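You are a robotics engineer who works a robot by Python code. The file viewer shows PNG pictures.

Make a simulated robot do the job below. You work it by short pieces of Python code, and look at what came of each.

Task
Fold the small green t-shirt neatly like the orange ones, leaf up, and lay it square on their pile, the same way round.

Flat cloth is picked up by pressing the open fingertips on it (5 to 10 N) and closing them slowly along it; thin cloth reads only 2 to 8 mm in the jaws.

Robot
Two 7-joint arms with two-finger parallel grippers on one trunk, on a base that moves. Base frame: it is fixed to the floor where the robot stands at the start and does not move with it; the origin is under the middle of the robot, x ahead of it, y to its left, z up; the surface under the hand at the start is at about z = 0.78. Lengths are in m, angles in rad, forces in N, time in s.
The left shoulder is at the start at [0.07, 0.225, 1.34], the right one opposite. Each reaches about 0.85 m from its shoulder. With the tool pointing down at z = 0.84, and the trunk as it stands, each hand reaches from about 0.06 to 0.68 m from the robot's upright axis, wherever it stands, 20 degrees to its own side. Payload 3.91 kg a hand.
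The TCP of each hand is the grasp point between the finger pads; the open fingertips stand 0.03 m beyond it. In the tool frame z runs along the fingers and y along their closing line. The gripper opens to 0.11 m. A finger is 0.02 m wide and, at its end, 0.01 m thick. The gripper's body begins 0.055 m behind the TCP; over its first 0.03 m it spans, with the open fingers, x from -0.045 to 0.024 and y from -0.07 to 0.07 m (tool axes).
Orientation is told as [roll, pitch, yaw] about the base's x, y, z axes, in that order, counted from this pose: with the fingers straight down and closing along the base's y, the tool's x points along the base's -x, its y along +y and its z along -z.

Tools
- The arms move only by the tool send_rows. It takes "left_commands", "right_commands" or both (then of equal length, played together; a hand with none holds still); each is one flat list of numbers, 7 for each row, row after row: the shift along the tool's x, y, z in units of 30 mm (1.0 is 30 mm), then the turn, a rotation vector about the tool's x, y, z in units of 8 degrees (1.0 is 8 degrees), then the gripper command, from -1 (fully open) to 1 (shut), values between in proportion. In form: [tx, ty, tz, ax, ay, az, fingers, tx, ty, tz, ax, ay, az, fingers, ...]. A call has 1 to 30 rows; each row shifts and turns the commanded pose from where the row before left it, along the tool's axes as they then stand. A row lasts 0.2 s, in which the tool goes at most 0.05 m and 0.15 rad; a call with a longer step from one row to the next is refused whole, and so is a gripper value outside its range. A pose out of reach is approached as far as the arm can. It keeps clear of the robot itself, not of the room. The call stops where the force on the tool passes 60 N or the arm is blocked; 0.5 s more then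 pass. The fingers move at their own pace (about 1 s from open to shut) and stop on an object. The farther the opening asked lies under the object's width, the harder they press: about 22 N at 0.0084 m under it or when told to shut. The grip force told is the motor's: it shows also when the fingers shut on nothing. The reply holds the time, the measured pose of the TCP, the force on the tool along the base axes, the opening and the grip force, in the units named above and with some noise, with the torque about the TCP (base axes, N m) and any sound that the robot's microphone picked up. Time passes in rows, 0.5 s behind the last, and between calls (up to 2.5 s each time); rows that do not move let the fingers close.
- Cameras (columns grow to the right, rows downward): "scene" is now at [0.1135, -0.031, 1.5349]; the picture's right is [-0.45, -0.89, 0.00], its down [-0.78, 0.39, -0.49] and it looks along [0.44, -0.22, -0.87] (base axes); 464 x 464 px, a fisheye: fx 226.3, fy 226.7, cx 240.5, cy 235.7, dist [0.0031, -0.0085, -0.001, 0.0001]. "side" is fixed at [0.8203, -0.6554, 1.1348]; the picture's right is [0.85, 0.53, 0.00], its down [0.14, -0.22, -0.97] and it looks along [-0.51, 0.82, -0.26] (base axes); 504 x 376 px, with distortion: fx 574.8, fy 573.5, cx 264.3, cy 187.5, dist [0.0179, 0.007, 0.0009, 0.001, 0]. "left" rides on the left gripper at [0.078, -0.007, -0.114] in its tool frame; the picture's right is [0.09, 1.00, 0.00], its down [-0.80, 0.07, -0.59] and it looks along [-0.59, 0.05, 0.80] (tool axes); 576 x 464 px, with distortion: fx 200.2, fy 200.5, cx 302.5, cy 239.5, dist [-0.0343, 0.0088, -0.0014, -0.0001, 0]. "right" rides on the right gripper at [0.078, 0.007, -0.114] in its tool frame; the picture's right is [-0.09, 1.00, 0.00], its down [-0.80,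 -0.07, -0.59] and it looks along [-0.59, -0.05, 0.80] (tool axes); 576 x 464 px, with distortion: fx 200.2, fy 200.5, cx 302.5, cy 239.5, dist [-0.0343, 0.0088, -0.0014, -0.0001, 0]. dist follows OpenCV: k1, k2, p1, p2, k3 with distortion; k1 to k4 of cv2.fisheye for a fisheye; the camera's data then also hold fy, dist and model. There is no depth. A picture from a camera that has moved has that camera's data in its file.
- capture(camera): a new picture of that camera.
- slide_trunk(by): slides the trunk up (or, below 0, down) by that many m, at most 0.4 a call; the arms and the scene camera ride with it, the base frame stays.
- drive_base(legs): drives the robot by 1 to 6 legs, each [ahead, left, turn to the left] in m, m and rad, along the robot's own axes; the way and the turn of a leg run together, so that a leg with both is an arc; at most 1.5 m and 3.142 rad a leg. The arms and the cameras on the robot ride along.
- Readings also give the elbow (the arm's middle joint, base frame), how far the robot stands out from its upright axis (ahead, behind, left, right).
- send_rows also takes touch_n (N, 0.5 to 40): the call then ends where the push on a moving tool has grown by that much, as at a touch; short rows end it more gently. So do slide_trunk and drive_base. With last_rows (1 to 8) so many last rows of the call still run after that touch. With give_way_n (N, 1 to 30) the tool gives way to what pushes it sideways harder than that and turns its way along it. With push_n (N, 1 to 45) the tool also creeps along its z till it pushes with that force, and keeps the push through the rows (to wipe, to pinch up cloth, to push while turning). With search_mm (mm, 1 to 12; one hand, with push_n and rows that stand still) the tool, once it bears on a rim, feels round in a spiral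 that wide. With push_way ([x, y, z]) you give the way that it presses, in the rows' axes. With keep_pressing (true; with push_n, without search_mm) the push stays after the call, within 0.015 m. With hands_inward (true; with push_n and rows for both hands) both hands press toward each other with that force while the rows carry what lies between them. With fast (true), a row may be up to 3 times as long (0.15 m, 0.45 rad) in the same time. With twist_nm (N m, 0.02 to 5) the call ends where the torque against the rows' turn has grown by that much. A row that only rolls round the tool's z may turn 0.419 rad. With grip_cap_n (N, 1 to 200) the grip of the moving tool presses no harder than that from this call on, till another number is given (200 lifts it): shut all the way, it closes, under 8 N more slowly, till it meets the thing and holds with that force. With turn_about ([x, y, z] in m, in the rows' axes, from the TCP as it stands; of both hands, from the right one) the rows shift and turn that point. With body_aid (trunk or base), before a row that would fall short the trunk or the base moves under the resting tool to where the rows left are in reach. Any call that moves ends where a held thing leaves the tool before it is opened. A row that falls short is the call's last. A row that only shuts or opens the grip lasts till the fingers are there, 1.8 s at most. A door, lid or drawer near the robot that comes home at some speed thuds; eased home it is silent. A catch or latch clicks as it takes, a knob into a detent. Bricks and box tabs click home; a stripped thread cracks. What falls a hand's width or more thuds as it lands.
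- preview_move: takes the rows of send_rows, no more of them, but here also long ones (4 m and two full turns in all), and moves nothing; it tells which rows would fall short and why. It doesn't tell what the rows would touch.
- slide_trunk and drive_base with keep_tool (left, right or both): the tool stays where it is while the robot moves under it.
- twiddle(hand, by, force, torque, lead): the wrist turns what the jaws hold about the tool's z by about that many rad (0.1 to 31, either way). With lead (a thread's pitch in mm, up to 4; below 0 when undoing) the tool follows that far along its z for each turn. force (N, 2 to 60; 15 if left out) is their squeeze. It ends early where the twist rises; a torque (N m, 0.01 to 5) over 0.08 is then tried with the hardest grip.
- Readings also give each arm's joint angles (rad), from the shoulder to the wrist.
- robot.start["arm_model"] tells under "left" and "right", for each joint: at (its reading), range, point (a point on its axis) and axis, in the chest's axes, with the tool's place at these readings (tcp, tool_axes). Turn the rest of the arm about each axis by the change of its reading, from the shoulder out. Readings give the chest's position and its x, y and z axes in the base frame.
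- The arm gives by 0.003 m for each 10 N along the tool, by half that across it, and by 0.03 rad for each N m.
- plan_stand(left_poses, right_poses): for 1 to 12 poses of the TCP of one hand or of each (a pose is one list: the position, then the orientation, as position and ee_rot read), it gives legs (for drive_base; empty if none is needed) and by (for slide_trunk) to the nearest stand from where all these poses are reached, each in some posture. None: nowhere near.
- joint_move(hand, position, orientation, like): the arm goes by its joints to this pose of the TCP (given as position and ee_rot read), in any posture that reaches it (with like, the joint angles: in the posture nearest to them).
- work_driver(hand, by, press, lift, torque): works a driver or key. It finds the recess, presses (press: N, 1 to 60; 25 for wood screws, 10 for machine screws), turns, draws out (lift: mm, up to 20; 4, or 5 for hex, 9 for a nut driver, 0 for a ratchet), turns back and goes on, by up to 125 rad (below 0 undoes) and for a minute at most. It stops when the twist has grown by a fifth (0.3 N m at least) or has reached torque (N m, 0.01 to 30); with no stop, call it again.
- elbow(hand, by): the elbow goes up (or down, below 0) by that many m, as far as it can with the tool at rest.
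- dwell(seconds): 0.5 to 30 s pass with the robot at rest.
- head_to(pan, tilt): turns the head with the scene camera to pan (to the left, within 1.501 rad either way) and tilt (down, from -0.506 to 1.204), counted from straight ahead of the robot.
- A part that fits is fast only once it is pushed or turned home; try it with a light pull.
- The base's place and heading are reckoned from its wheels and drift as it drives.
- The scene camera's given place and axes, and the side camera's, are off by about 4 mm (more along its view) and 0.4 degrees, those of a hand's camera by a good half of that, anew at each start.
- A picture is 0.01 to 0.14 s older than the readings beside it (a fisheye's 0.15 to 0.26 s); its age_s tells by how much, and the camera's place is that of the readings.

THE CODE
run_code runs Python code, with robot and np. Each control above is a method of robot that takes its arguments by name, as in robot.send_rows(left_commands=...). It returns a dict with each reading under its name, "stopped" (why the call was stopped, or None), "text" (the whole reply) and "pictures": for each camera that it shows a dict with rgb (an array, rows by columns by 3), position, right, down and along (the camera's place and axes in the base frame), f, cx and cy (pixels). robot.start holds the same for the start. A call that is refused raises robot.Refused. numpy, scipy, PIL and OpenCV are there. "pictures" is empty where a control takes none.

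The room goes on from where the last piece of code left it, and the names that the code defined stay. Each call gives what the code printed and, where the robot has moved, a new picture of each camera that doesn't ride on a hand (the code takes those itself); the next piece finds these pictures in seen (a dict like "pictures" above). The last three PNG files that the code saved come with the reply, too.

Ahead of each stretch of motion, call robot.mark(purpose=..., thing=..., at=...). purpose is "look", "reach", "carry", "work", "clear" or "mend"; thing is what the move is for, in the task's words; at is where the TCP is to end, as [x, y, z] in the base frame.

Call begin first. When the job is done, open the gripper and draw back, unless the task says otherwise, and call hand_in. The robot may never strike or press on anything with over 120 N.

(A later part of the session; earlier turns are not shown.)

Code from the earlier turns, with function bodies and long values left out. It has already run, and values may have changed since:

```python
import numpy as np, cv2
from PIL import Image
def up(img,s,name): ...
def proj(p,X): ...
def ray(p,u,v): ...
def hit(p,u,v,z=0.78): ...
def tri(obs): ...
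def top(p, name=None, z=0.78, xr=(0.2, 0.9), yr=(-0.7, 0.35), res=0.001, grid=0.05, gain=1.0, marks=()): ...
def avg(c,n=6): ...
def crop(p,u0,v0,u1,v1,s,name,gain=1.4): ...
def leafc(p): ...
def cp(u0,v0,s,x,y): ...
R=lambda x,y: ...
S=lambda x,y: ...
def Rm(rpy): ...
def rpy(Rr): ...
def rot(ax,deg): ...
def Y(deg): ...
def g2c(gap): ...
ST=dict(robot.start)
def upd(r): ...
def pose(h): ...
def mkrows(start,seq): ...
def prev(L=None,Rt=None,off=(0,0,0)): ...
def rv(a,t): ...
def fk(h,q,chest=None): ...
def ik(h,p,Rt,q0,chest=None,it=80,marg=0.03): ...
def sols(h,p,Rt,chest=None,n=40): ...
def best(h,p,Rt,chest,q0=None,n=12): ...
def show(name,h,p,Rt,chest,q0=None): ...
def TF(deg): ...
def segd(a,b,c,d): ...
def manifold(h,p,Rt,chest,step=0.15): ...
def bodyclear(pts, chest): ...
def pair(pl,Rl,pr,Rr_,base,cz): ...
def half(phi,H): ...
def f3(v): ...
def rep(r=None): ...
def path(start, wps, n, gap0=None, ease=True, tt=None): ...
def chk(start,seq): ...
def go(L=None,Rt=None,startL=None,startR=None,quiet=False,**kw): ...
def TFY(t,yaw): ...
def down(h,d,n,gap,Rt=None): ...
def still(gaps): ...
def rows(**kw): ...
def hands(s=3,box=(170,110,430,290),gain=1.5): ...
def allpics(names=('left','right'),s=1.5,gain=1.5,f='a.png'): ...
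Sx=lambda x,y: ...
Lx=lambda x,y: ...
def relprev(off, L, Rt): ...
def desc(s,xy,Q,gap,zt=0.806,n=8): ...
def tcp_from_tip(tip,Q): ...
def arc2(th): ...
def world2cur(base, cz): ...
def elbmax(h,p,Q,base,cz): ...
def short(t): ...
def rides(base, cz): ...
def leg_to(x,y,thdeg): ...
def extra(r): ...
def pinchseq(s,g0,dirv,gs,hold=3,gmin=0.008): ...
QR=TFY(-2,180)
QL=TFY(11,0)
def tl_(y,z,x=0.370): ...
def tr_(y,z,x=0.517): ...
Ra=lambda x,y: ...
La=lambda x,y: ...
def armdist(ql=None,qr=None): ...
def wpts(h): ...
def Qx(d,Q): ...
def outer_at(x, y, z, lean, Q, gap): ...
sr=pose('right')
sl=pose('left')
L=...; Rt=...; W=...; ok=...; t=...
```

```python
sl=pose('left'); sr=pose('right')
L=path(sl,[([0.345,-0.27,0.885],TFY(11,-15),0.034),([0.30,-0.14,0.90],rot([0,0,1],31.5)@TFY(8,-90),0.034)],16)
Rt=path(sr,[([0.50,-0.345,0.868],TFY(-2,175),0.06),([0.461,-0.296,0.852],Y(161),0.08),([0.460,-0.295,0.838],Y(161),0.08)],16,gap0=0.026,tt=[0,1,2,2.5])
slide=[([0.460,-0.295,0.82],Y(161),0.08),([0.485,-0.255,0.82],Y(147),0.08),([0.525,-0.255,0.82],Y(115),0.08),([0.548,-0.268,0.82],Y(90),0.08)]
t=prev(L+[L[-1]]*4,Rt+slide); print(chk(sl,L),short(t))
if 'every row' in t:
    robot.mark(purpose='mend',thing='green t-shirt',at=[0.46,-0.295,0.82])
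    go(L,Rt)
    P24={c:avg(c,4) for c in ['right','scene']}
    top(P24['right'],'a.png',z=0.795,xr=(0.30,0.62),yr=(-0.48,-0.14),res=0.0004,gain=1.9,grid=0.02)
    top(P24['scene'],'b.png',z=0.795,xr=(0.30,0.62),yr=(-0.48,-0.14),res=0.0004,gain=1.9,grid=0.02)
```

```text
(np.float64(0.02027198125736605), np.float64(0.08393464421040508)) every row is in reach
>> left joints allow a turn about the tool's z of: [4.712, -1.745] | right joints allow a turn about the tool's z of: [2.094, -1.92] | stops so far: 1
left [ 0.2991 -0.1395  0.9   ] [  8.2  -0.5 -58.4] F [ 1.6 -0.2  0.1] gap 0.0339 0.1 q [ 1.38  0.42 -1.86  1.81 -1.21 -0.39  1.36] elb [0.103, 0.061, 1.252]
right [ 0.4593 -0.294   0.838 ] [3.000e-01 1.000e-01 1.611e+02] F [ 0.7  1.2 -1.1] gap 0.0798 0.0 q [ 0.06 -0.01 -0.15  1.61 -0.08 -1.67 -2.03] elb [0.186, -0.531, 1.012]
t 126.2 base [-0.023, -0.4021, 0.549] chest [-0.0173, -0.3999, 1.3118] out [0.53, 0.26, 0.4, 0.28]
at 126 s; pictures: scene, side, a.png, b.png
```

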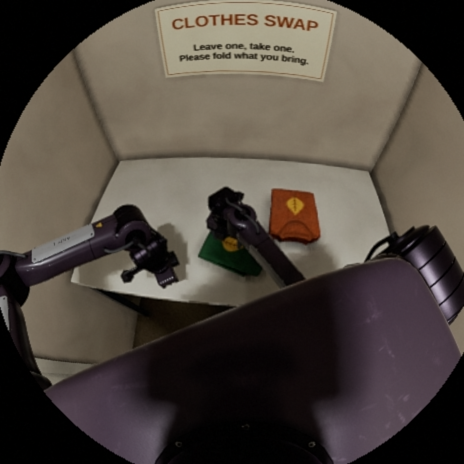

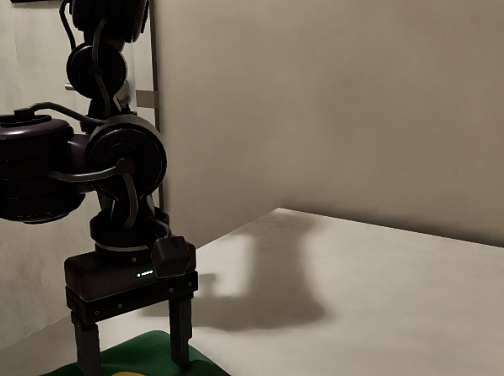

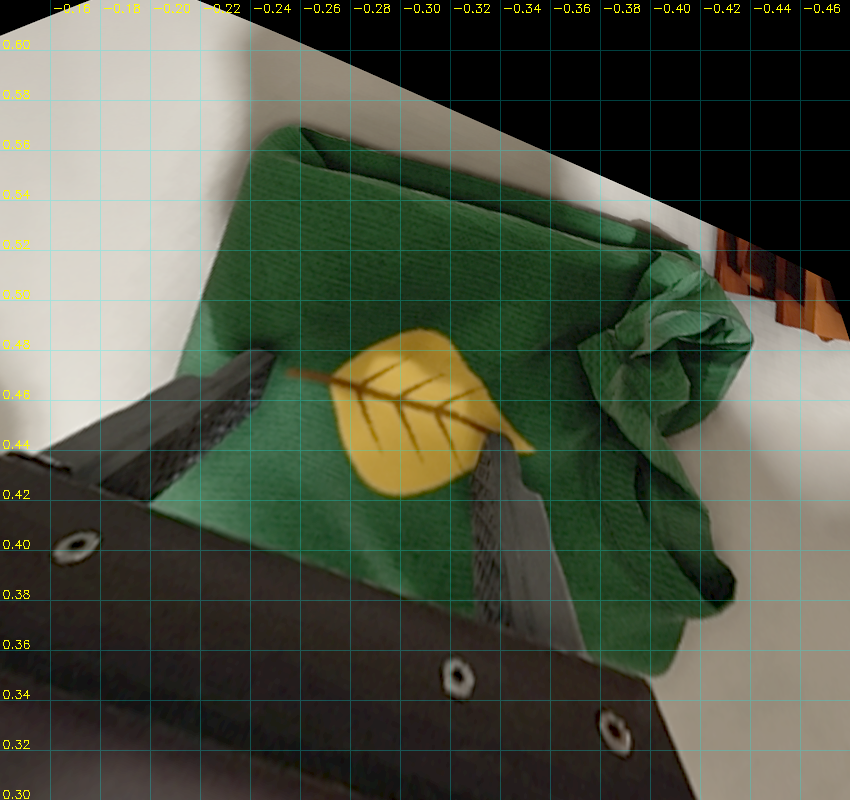

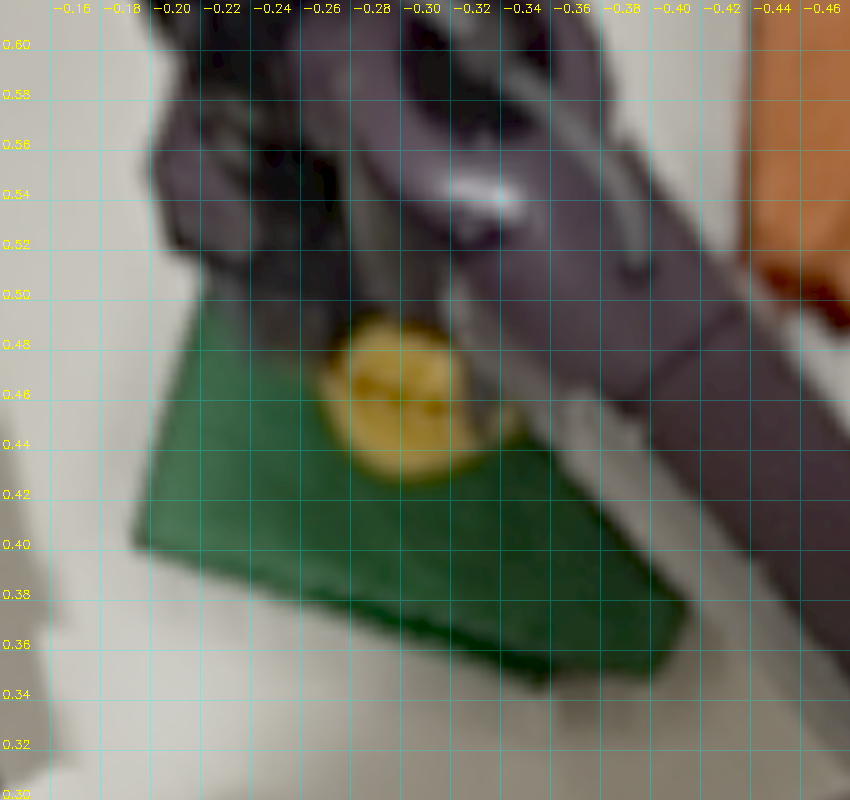

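```python
sr=pose('right')
go(None,[(np.array([0.460,-0.295,sr[0][2]-0.0035*(i+1)]),Y(161),0.08) for i in range(7)],touch_n=5)
z=ST['right_position'][2]+0.0005
sr=pose('right')
slide=[([0.482,-0.258,z],Y(150),0.08),([0.525,-0.253,z],Y(117),0.08),([0.548,-0.266,z],Y(90),0.08)]
Rt=path(sr,slide,24)
t=prev(None,Rt); print(short(t),z)
if 'every row' in t:
    robot.mark(purpose='mend',thing='green t-shirt',at=[0.548,-0.266,z])
    go(None,Rt)
    P25={c:avg(c,4) for c in ['right','scene','left']}
    kw=dict(z=0.795,xr=(0.34,0.70),yr=(-0.46,-0.10),res=0.0005,gain=1.9,grid=0.02)
    Image.fromarray(np.hstack([top(P25[c],**kw) for c in ('scene','right')])).save('a.png')
    crop(P25['left'],0,0,576,464,2,'b.png',1.8)
```

```text
>> right joints allow a turn about the tool's z of: [6.283, -2.094] | stops so far: 1 | stopped in row 7 (right hand): the force on the tool changed by as much as was asked; the commanded pose now lies on the row's line, as far along as the tool got
STOPPED stopped in row 7 (right hand): the force on the tool changed by as much as was asked; the commanded pose now lies on the row's line, as far along as the tool got
left [ 0.2991 -0.1397  0.8999] [  8.2  -0.5 -58.3] F [1.6 0.  0. ] gap 0.0339 0.0 q [ 1.38  0.42 -1.86  1.81 -1.21 -0.39  1.36] elb [0.103, 0.061, 1.251]
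right [ 0.4601 -0.2949  0.8194] [  0.   -0.2 161.1] F [ 0.1 -2.5  2. ] gap 0.0798 0.3 q [ 0.06 -0.01 -0.14  1.56 -0.08 -1.62 -2.03] elb [0.186, -0.531, 1.012]
t 128.2 base [-0.023, -0.4021, 0.549] chest [-0.0175, -0.4002, 1.3118] out [0.53, 0.26, 0.4, 0.28]
every row is in reach 0.8199
>> right joints allow a turn about the tool's z of: [1.396, -4.538] | stops so far: 1
left [ 0.2991 -0.1396  0.9   ] [  8.2  -0.5 -58.3] F [ 1.7 -0.2  0.1] gap 0.0339 0.1 q [ 1.38  0.42 -1.86  1.81 -1.21 -0.39  1.36] elb [0.103, 0.061, 1.251]
right [ 0.5477 -0.2661  0.8202] [-0.2  0.1 89.9] F [ 0.   0.2 -1. ] gap 0.0798 0.3 q [ 0.38 -0.07 -0.14  1.16  0.43 -1.54 -1.29] elb [0.256, -0.471, 1.039]
t 133.3 base [-0.023, -0.4021, 0.549] chest [-0.0171, -0.3999, 1.3118] out [0.62, 0.26, 0.4, 0.28]
at 134 s; pictures: scene, side, a.png, b.png
```

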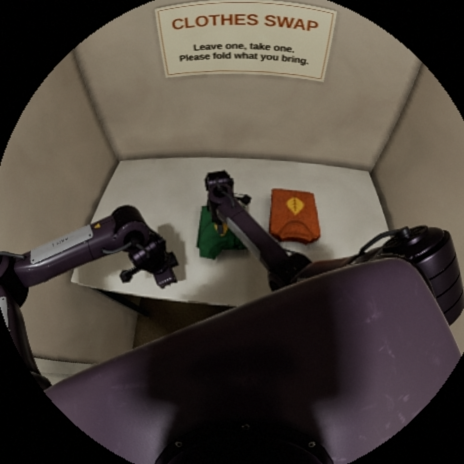

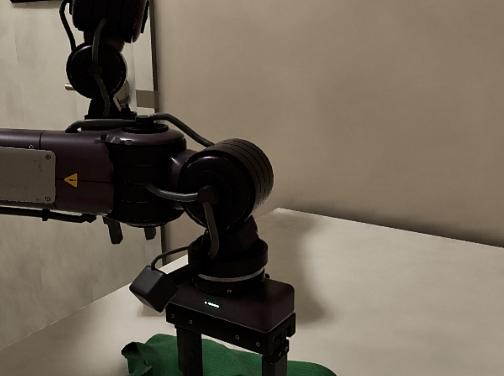

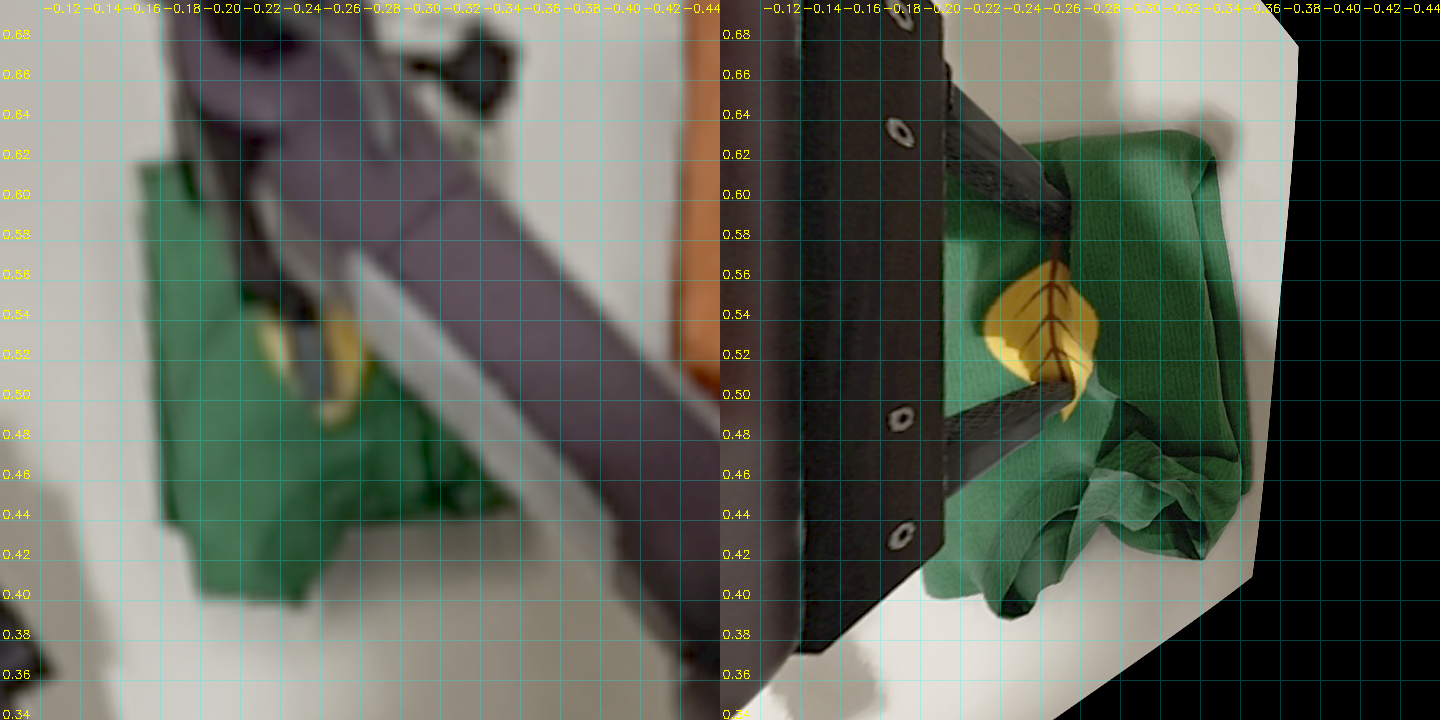

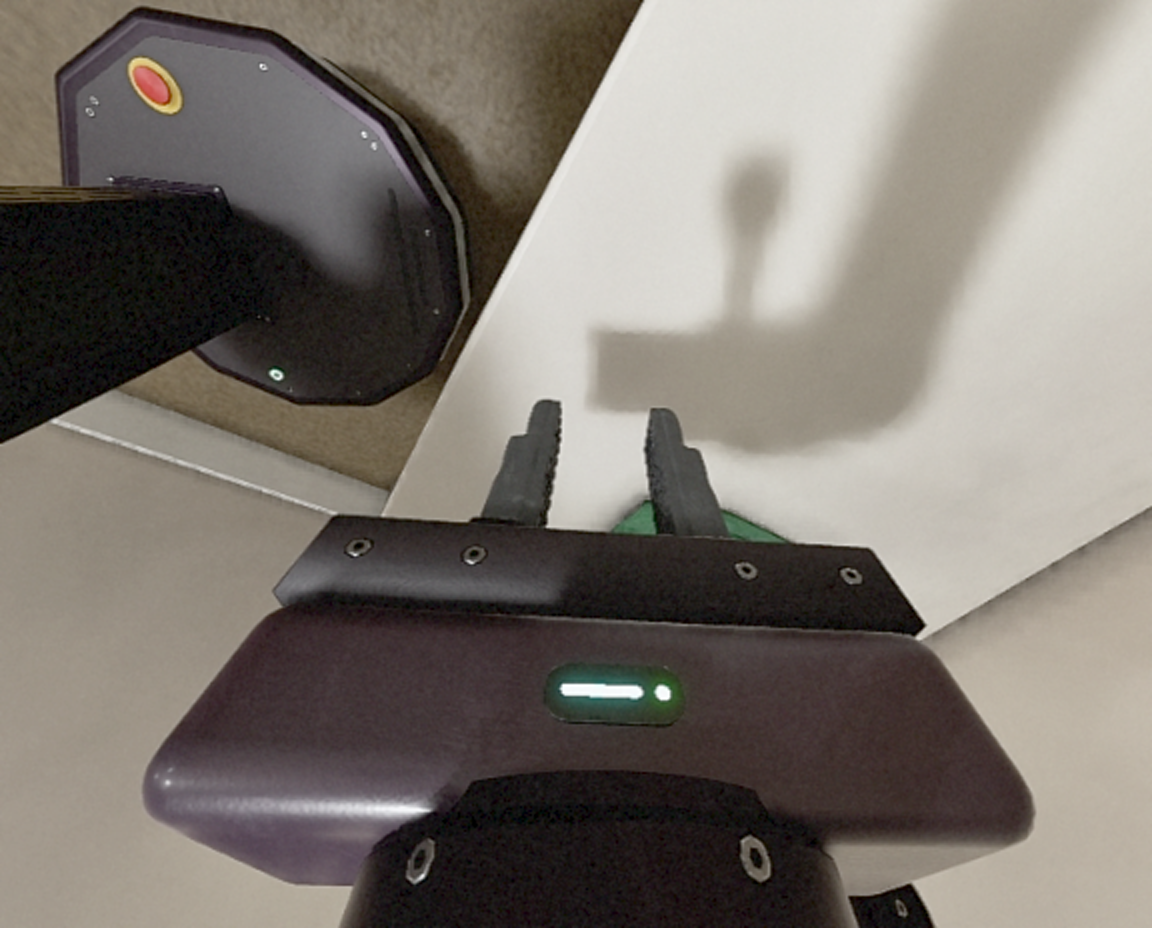

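```python
sr=pose('right'); z=sr[0][2]
Rt=path(sr,[([0.548,-0.266,z],Y(85.5),0.08)],3,ease=False)+[([0.548,-0.266,z+0.008],Y(85.5),0.08)]
Rt+=path(Rt[-1][:2],[([0.54,-0.262,0.87],Y(95),0.06),([0.47,-0.235,0.915],rot([0,0,1],31.5)@TFY(8,90),0.04)],12,gap0=0.08)
t=prev(None,Rt); print(short(t))
if 'every row' in t:
    robot.mark(purpose='clear',thing='green t-shirt',at=[0.47,-0.235,0.915])
    go(None,Rt)
    robot.mark(purpose='mend',thing='green t-shirt',at=[0.48,-0.39,0.915])
    lg=leg_to(-0.02,-0.275,0); print(lg)
    r=robot.drive_base(legs=[lg]); extra(r); rep(r)
    P26={c:avg(c,5) for c in ['right','scene','left']}
    kw=dict(z=0.797,xr=(0.34,0.70),yr=(-0.46,-0.10),res=0.0005,gain=1.9,grid=0.02)
    Image.fromarray(np.hstack([top(P26[c],**kw) for c in ('scene','right')])).save('a.png')
    Image.fromarray(np.hstack([crop(P26[c],0,0,576,320,1.6,None,1.8) for c in ('left','right')])).save('b.png')
```

```text
every row is in reach
>> right joints allow a turn about the tool's z of: [1.047, -2.269] | stops so far: 1
left [ 0.2992 -0.1396  0.8998] [  8.2  -0.5 -58.3] F [1.4 0.2 0.3] gap 0.0339 0.1 q [ 1.38  0.42 -1.86  1.81 -1.21 -0.39  1.36] elb [0.103, 0.061, 1.252]
right [ 0.4706 -0.2357  0.914 ] [-8.100e+00 -1.000e-01  1.214e+02] F [-0.3 -1.1 -0.5] gap 0.0398 0.1 q [ 0.2   0.04 -0.39  1.68  0.35 -1.73 -1.52] elb [0.225, -0.519, 1.02]
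t 137.5 base [-0.023, -0.4021, 0.549] chest [-0.0171, -0.3999, 1.3122] out [0.55, 0.26, 0.4, 0.29]
[0.03781321850242375, 0.12306800888601989, -0.549]
>> ['stops so far: 1']
left [ 0.392  -0.2196  0.9001] [  8.2  -0.4 -90.3] F [ 1.  -0.1  0.5] gap 0.0339 0.0 q [ 1.38  0.42 -1.86  1.81 -1.21 -0.39  1.36] elb [0.332, 0.055, 1.252]
right [ 0.4864 -0.3924  0.9139] [-8.1 -0.1 89.3] F [-0.1  0.1 -1.2] gap 0.0398 0.0 q [ 0.2   0.03 -0.39  1.68  0.35 -1.73 -1.52] elb [0.128, -0.501, 1.019]
t 139.6 base [-0.0169, -0.2758, -0.01] chest [-0.0142, -0.2726, 1.3122] out [0.55, 0.26, 0.4, 0.29]
at 140 s; pictures: scene, side, a.png, b.png
```

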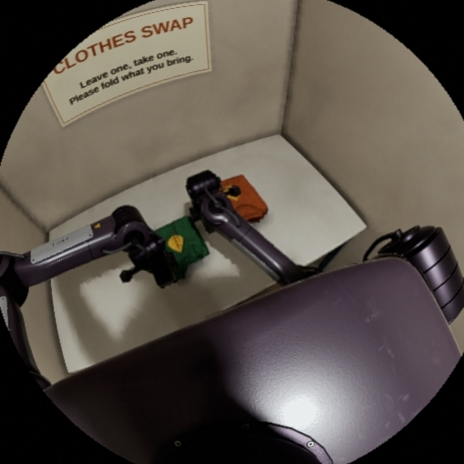

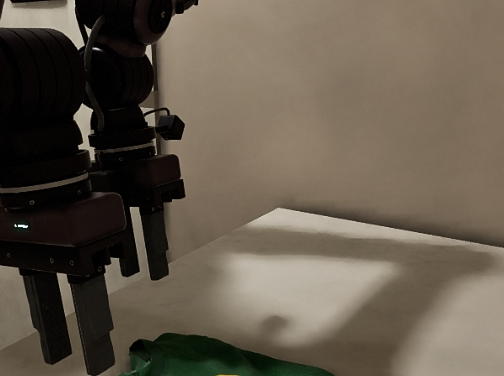

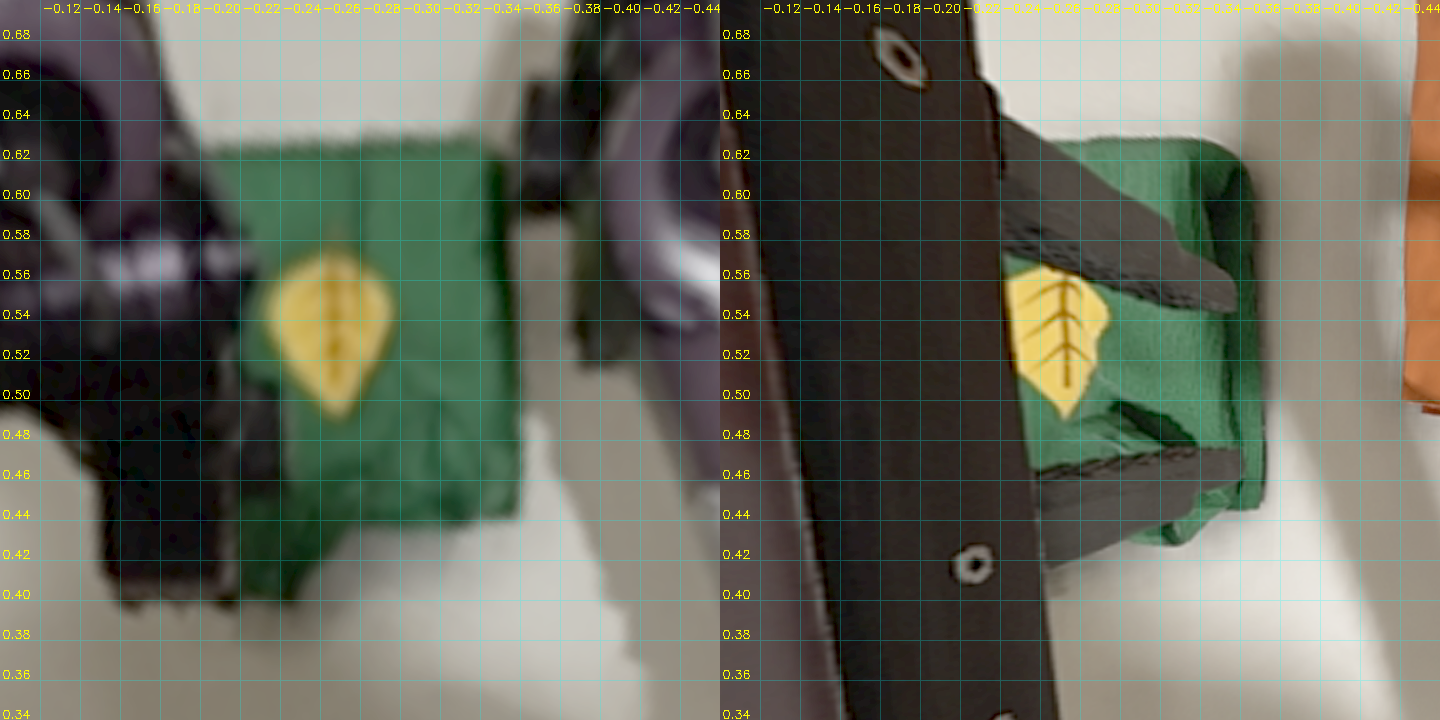

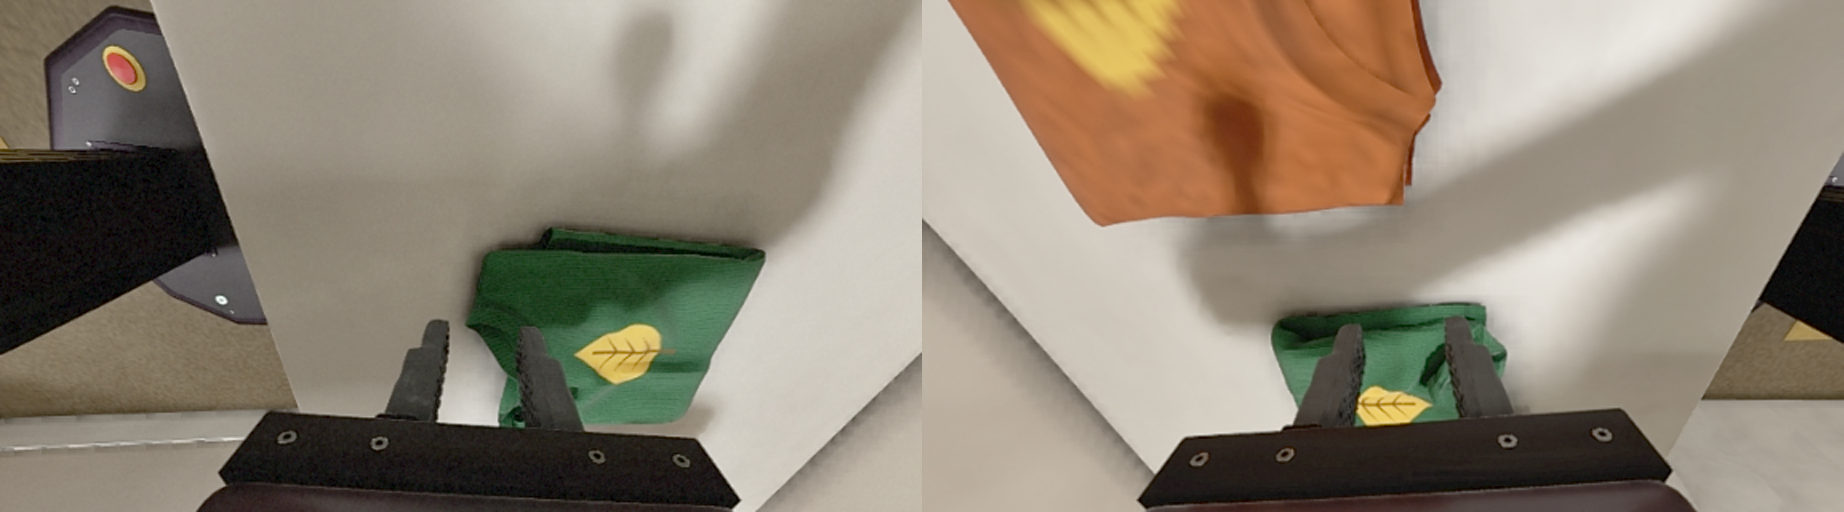

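```python
crop(P25['right'],300,130,480,280,6.5,'a.png',2.3)
crop(P24['right'],300,130,480,280,6.5,'b.png',2.3)
Image.fromarray(np.hstack([top(P26['left'],z=0.795,xr=(0.36,0.66),yr=(-0.38,-0.14),res=0.0003,gain=2.0,grid=0.02),top(P26['right'],z=0.795,xr=(0.36,0.66),yr=(-0.38,-0.2),res=0.0003,gain=2.0,grid=0.02)])).save('c.png')
```

```text
at 140 s; pictures: a.png, b.png, c.png
```

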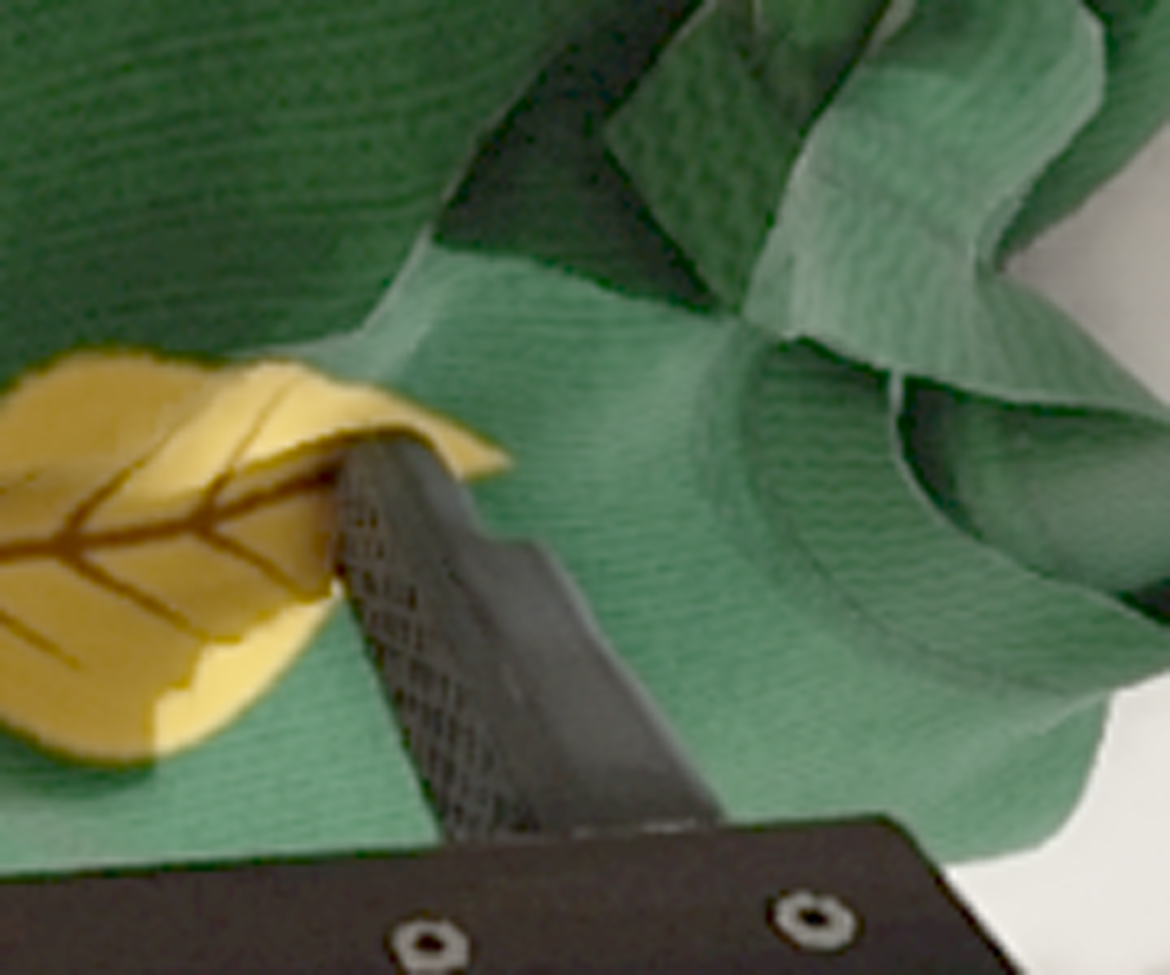

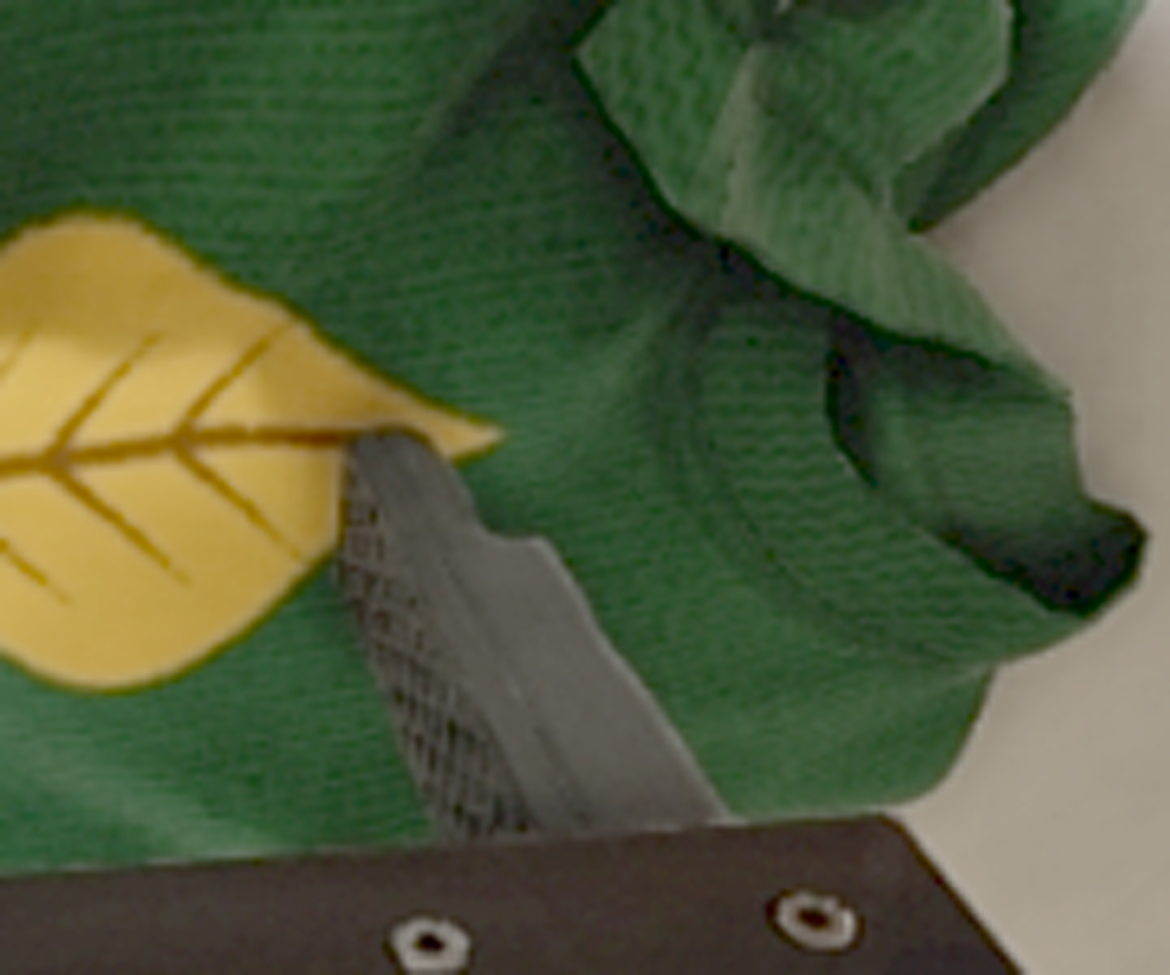

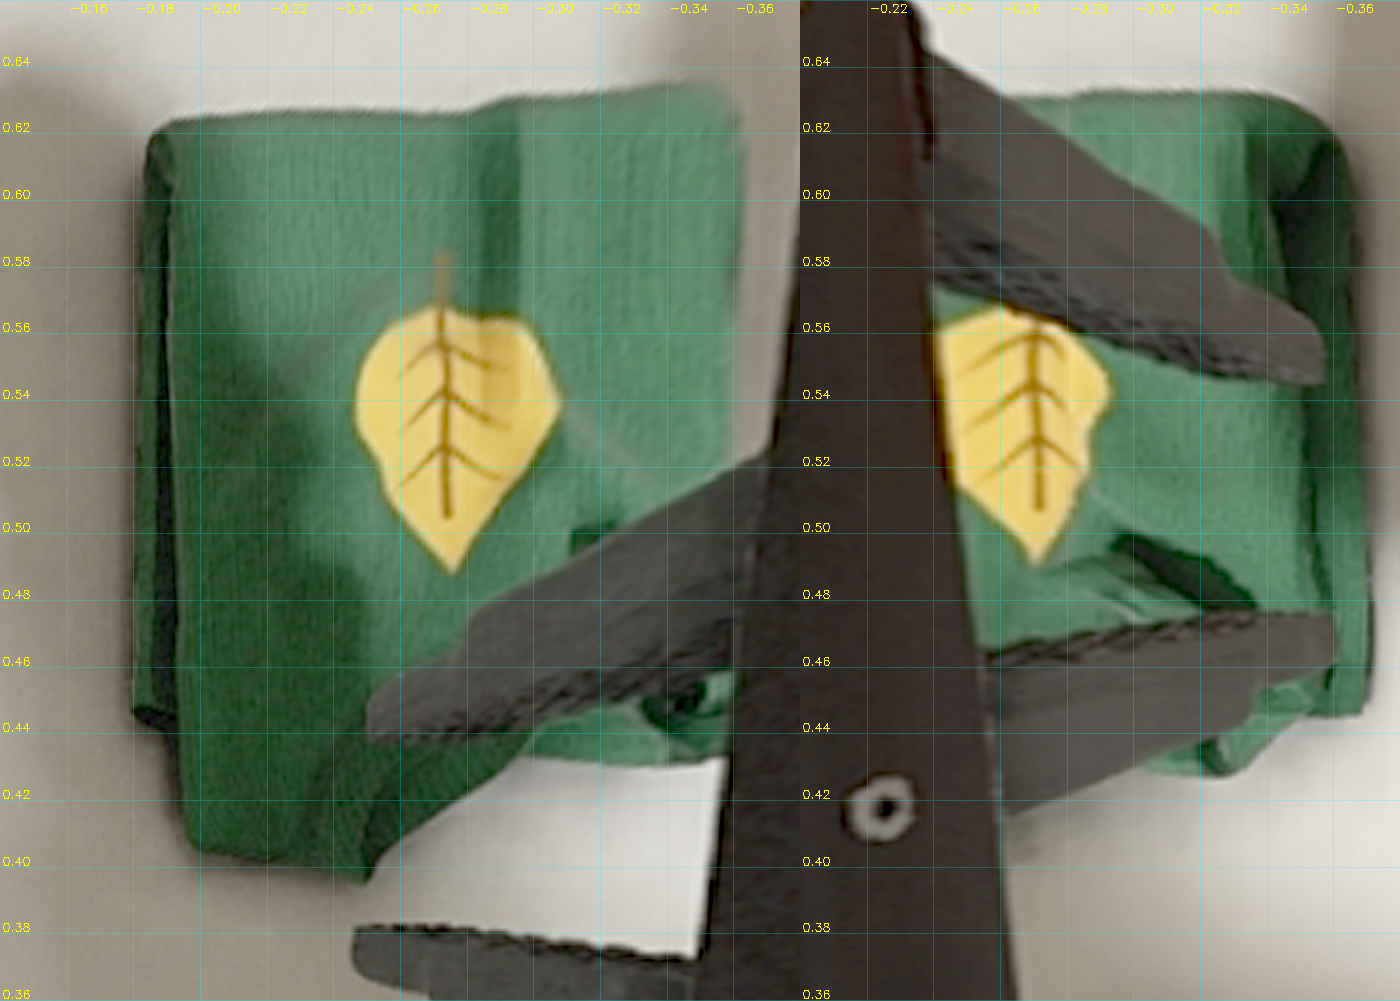

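```python
def far_at(x,y,z,al,gap,yaw=90):
    Q=TFY(-al,yaw); e=Q[:,1]*np.sign(Q[0,1])
    return tcp_from_tip(np.array([x,y,z])-e*(gap/2+0.005),Q),Q,gap
sl=pose('left'); sr=pose('right')
L=path(sl,[([0.40,-0.15,0.885],TFY(4,-90),0.034)],14)
Rt=path(sr,[far_at(0.523,-0.318,0.845,6,0.014),far_at(0.523,-0.311,0.815,7,0.014)],14)
Rt=[(p,Q,0.014) for p,Q,g in Rt]
spread=[far_at(0.523,-0.311,0.789,np.interp(g,[0.014,0.05,0.11],[7,5.5,1.5]),g) for g in np.linspace(0.019,0.11,18)]
t=prev(L+[L[-1]]*6,Rt+spread[::3]); print(short(t))
if 'every row' in t:
    robot.mark(purpose='mend',thing='green t-shirt',at=list(spread[0][0]))
    go(L,Rt)
    P27={c:avg(c,4) for c in ['right']}
    crop(P27['right'],200,110,460,290,4.5,'a.png',2.1)
    top(P27['right'],'b.png',z=0.81,xr=(0.38,0.56),yr=(-0.38,-0.22),res=0.0002,gain=2.0,grid=0.02)
```

```text
right : row 10, 11, 12, 13, 14, 15 (row 10: the arm would meet the robot's body; short by 0.004 m and 0.017 rad
at 140 s; pictures: scene, side
```

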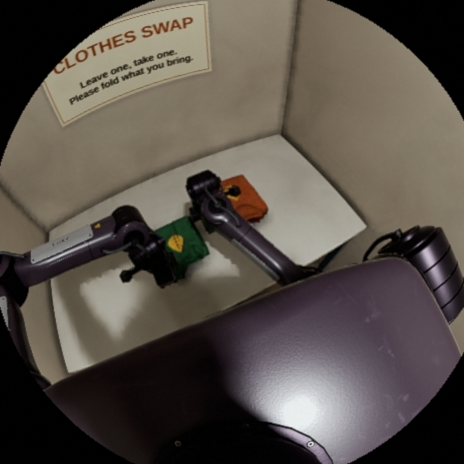

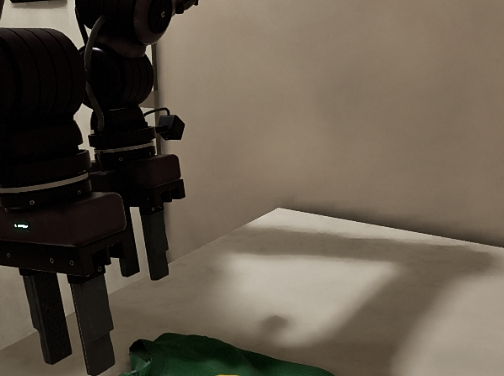

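```python
def tipL(x,y,z,t=0,side=0,gap=0): 
    Q=rot([1,0,0],side)@TFY(t,-90); return tcp_from_tip([x,y,z],Q),Q,gap
def tipR(x,y,z,t=0,side=0,gap=0): 
    Q=rot([1,0,0],side)@TFY(t,90); return tcp_from_tip([x,y,z],Q),Q,gap
o1=[(0.415,0.82,4),(0.415,0.785,4),(0.45,0.835,6),(0.53,0.915,12),(0.61,0.985,22),(0.69,0.935,20),(0.60,0.925,15),(0.53,0.86,8),(0.47,0.80,4),(0.47,0.84,4),(0.63,0.84,0),(0.63,0.785,0)]
for dz in (0,0.03,0.06):
  for dx in (0,-0.04):
    off=[dx,0,dz]
    Lq=[L[-1]]*5+[tipL(x,-0.205,z,t,-6) for x,z,t in o1]
    Rq=[Rt[6],Rt[-1]]+[spread[0],spread[8],spread[-1]]+[tipR(x,-0.342,z,t,6) for x,z,t in o1]
    print(off,short(prev(Lq,Rq,off=off)))
```

```text
[0, 0, 0] left : row 17 (row 17: joint 3 at its end (1 is at the shoulder); short by 0.054 m and 0.0 rad || right : row 2, 3, 4, 5, 13, 17 (row 2: the arm would meet the robot's body; short by 0.032 m and 0.052 rad
[-0.04, 0, 0] left : row 16, 17 (row 16: joint 3 at its end (1 is at the shoulder); short by 0.037 m and 0.017 rad || right : row 16, 17 (row 16: the arm is stretched; short by 0.02 m and 0.0 rad
[0, 0, 0.03] left : row 16, 17 (row 16: joint 3 at its end (1 is at the shoulder); short by 0.011 m and 0.0 rad || right : row 17 (row 17: the arm is stretched; short by 0.043 m and 0.0 rad
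[-0.04, 0, 0.03] left : row 16, 17 (row 16: the arm is stretched; short by 0.028 m and 0.017 rad || right : row 16, 17 (row 16: the arm is stretched; short by 0.033 m and 0.017 rad
[0, 0, 0.06] left : row 16, 17 (row 16: the arm is stretched; short by 0.007 m and 0.0 rad || right : row 16, 17 (row 16: the arm is stretched; short by 0.01 m and 0.0 rad
[-0.04, 0, 0.06] left : row 16, 17 (row 16: the arm is stretched; short by 0.042 m and 0.017 rad || right : row 16, 17 (row 16: the arm is stretched; short by 0.047 m and 0.017 rad
at 140 s; pictures: scene, side
```

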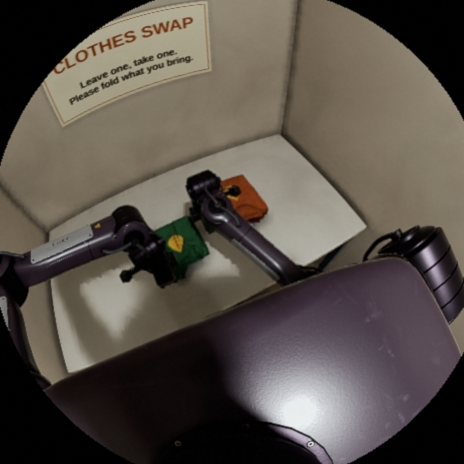

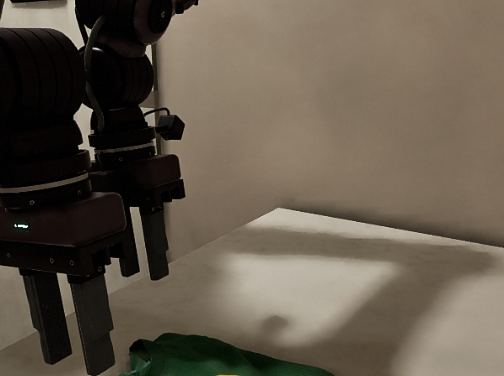

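```python
robot.mark(purpose='mend',thing='green t-shirt',at=list(spread[0][0]))
r=robot.slide_trunk(by=0.04); extra(r); upd(r)
sl=pose('left'); sr=pose('right')
L=path(sl,[([0.405,-0.15,0.885],TFY(4,-90),0.034)],14)
Rt=path(sr,[far_at(0.523,-0.318,0.85,6,0.014),far_at(0.523,-0.311,0.82,7,0.014)],14)
Rt=[(p,Q,0.014) for p,Q,g in Rt]
t=prev(L+[L[-1]]*6,Rt+spread[::3]); print(short(t))
if 'every row' in t:
    go(L,Rt)
    P27={c:avg(c,4) for c in ['right']}
    crop(P27['right'],200,110,460,290,4.5,'a.png',2.1)
    top(P27['right'],'b.png',z=0.81,xr=(0.38,0.56),yr=(-0.38,-0.22),res=0.0002,gain=2.0,grid=0.02)
```

```text
>> ['stops so far: 1']
right : row 9, 10, 11, 12, 13, 14, 15 (row 9: the arm would meet the robot's body; short by 0.007 m and 0.017 rad
at 141 s; pictures: scene, side
```

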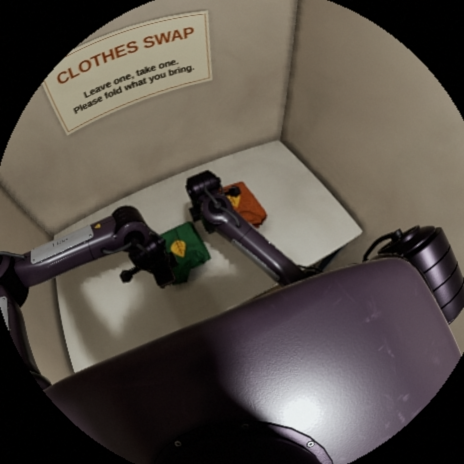

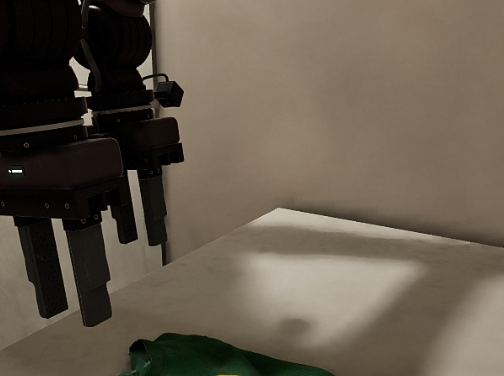

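```python
def far_at(x,y,z,al,gap,side=0,yaw=90):
    Q=rot([1,0,0],side)@TFY(-al,yaw); e=Q[:,1]*np.sign(Q[0,1])
    return tcp_from_tip(np.array([x,y,z])-e*(gap/2+0.005),Q),Q,gap
ok=None
for side in (5,8,12):
    Rt=path(sr,[far_at(0.52,-0.33,0.85,3,0.014,side),far_at(0.523,-0.311,0.82,7,0.014,side)],14)
    Rt=[(p,Q,0.014) for p,Q,g in Rt]
    spread=[far_at(0.523,-0.311,0.789,np.interp(g,[0.014,0.05,0.11],[7,5.5,1.5]),g,side) for g in np.linspace(0.019,0.11,18)]
    t=prev(L+[L[-1]]*6,Rt+spread[::3]); print(side,short(t))
    if 'every row' in t: ok=Rt; break
if ok:
    go(L,Rt)
    P27={c:avg(c,4) for c in ['right']}
    crop(P27['right'],200,110,460,290,4.5,'a.png',2.1)
    top(P27['right'],'b.png',z=0.81,xr=(0.38,0.56),yr=(-0.38,-0.22),res=0.0002,gain=2.0,grid=0.02)
```

```text
5 right : row 8, 9, 10, 11, 12, 13, 14 (row 8: the arm would meet the robot's body; short by 0.005 m and 0.017 rad
8 right : row 8, 9, 10, 11, 12, 13, 14, 15 (row 8: the arm would meet the robot's body; short by 0.011 m and 0.035 rad
12 right : row 7, 8, 9, 10, 11, 12, 13, 14, 15 (row 7: the arm would meet the robot's body; short by 0.009 m and 0.035 rad
at 141 s; pictures: scene, side
```

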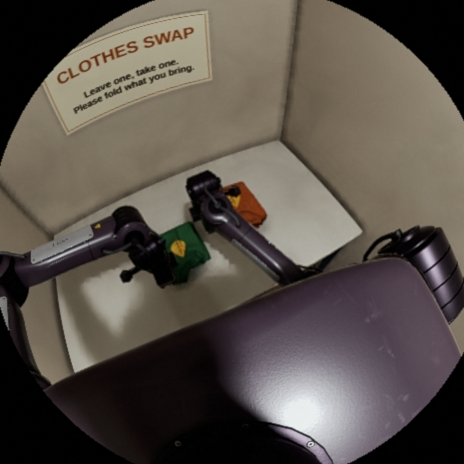

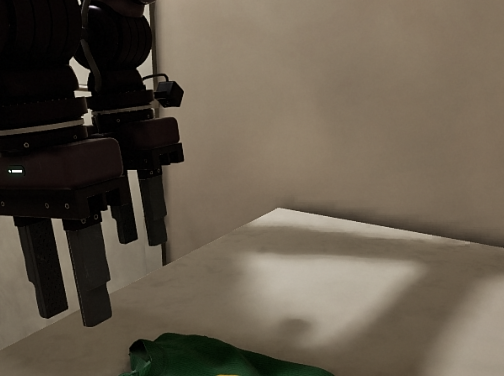

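```python
def track(h,seq):
    bx,by,bt=ST['robot x, y, heading']; B=rot([0,0,1],np.degrees(bt)); c=np.array(ST['chest position']); q=np.array(ST[h+'_joint angles']); out=[]
    for p,Q,g in seq:
        q,e=ik(h,B.T@(np.array(p)-c),B.T@Q,q,np.zeros(3)); out.append((q,e))
    return out
for side in (0,-5):
    Rt=path(sr,[far_at(0.52,-0.33,0.85,3,0.014,side),far_at(0.523,-0.311,0.82,7,0.014,side)],14)
    spread=[far_at(0.523,-0.311,0.789,np.interp(g,[0.014,0.05,0.11],[7,5.5,1.5]),g,side) for g in np.linspace(0.019,0.11,18)]
    print(side,short(prev(None,Rt+spread[::3])))
    for q,e in track('right',Rt+spread)[::3]: print(np.round(q,2),round(e,4))
# descend first, tilt last
Rt=path(sr,[far_at(0.52,-0.325,0.835,-3,0.014),far_at(0.523,-0.311,0.812,0,0.014),far_at(0.523,-0.311,0.80,4,0.014)],14)
spread=[far_at(0.523,-0.311,0.789,np.interp(g,[0.014,0.05,0.11],[5,5,1.5]),g) for g in np.linspace(0.019,0.11,18)]
print(short(prev(None,Rt+spread[::3])))
```

```text
0 every row is in reach
[ 0.21  0.03 -0.39  1.66  0.35 -1.73 -1.53] 0.0001
[ 0.26 -0.03 -0.4   1.52  0.35 -1.71 -1.52] 0.0
[ 0.32 -0.09 -0.39  1.35  0.34 -1.68 -1.51] 0.0
[ 0.39 -0.16 -0.37  1.16  0.32 -1.64 -1.5 ] 0.0
[ 0.47 -0.22 -0.33  0.95  0.3  -1.58 -1.49] 0.0
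[ 0.48 -0.24 -0.3   0.84  0.29 -1.47 -1.49] 0.0001
[ 0.43 -0.23 -0.32  0.91  0.3  -1.48 -1.49] 0.0001
[ 0.39 -0.22 -0.35  0.98  0.32 -1.49 -1.49] 0.0001
[ 0.34 -0.2  -0.37  1.04  0.33 -1.49 -1.49] 0.0001
[ 0.3  -0.19 -0.4   1.1   0.34 -1.49 -1.49] 0.0001
[ 0.26 -0.17 -0.42  1.15  0.35 -1.49 -1.48] 0.0001
-5 every row is in reach
[ 0.21  0.03 -0.4   1.66  0.35 -1.73 -1.52] 0.0001
[ 0.27 -0.01 -0.44  1.52  0.35 -1.72 -1.49] 0.0
[ 0.35 -0.07 -0.47  1.33  0.35 -1.7  -1.46] 0.0
[ 0.43 -0.14 -0.47  1.12  0.34 -1.66 -1.43] 0.0
[ 0.51 -0.21 -0.42  0.9   0.31 -1.59 -1.42] 0.0
[ 0.52 -0.24 -0.39  0.78  0.3  -1.48 -1.41] 0.0001
[ 0.47 -0.22 -0.42  0.85  0.31 -1.5  -1.41] 0.0001
[ 0.43 -0.2  -0.45  0.92  0.33 -1.51 -1.41] 0.0001
[ 0.38 -0.18 -0.48  0.99  0.34 -1.51 -1.41] 0.0001
[ 0.34 -0.16 -0.51  1.05  0.36 -1.51 -1.41] 0.0001
[ 0.31 -0.14 -0.53  1.11  0.37 -1.51 -1.41] 0.0001
every row is in reach
at 141 s; pictures: scene, side
```

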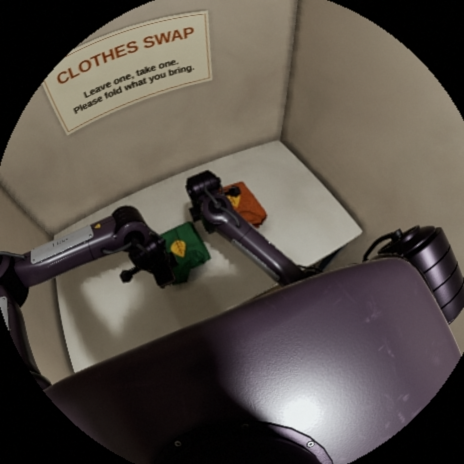

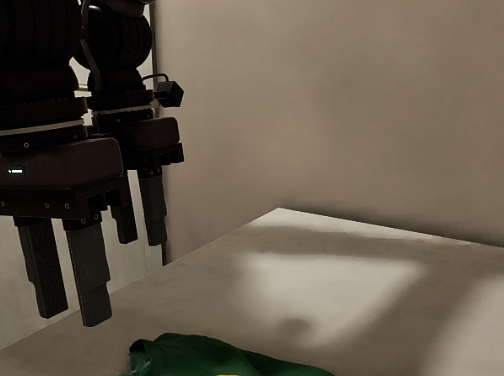

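```python
r=robot.elbow(hand='right',by=0.06); extra(r); rep(r)
sl=pose('left'); sr=pose('right')
L=path(sl,[([0.405,-0.15,0.885],TFY(4,-90),0.034)],14)
Rt=path(sr,[far_at(0.52,-0.325,0.85,2,0.014),far_at(0.523,-0.311,0.82,6,0.014)],14)
Rt=[(p,Q,0.014) for p,Q,g in Rt]
spread=[far_at(0.523,-0.311,0.789,np.interp(g,[0.014,0.05,0.11],[6,5.5,1.5]),g) for g in np.linspace(0.019,0.11,18)]
t=prev(L+[L[-1]]*6,Rt+spread[::3]); print(short(t))
if 'every row' in t:
    go(L,Rt)
    P27={c:avg(c,4) for c in ['right']}
    crop(P27['right'],200,110,460,290,4.5,'a.png',2.1)
    top(P27['right'],'b.png',z=0.81,xr=(0.38,0.56),yr=(-0.38,-0.22),res=0.0002,gain=2.0,grid=0.02)
```

```text
>> ['right hand out of reach, approached as far as the arm can: row 1', 'stops so far: 1']
left [ 0.3924 -0.2196  0.94  ] [  8.2  -0.5 -90.3] F [0.6 0.6 1.3] gap 0.0339 0.1 q [ 1.38  0.42 -1.86  1.81 -1.21 -0.39  1.36] elb [0.332, 0.055, 1.292]
right [ 0.4868 -0.3918  0.9543] [-8.2 -0.1 89.3] F [-0.8 -1.5 -2.1] gap 0.0398 0.0 q [ 0.44  0.15 -0.77  1.5   1.44 -1.88 -2.28] elb [0.191, -0.53, 1.087]
t 142.3 base [-0.0169, -0.2757, -0.01] chest [-0.0133, -0.2722, 1.3527] out [0.55, 0.26, 0.4, 0.33]
every row is in reach
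>> left joints allow a turn about the tool's z of: [4.363, -2.094] | right joints allow a turn about the tool's z of: [0.0, -4.189] | stops so far: 1
left [ 0.4045 -0.1508  0.8852] [  4.    0.2 -89.8] F [0.5 0.2 0.9] gap 0.0339 0.0 q [ 1.31  0.57 -1.92  1.7  -1.07 -0.35  1.11] elb [0.31, 0.095, 1.275]
right [ 0.514  -0.3105  0.8508] [ 6.3  0.1 90. ] F [-0.2 -1.7 -2.5] gap 0.0137 0.0 q [ 0.48 -0.18 -0.27  0.96 -0.26 -1.56 -0.99] elb [0.203, -0.44, 1.097]
t 148.1 base [-0.0169, -0.2757, -0.01] chest [-0.0134, -0.2715, 1.3522] out [0.61, 0.26, 0.45, 0.29]
at 148 s; pictures: scene, side, a.png, b.png
```

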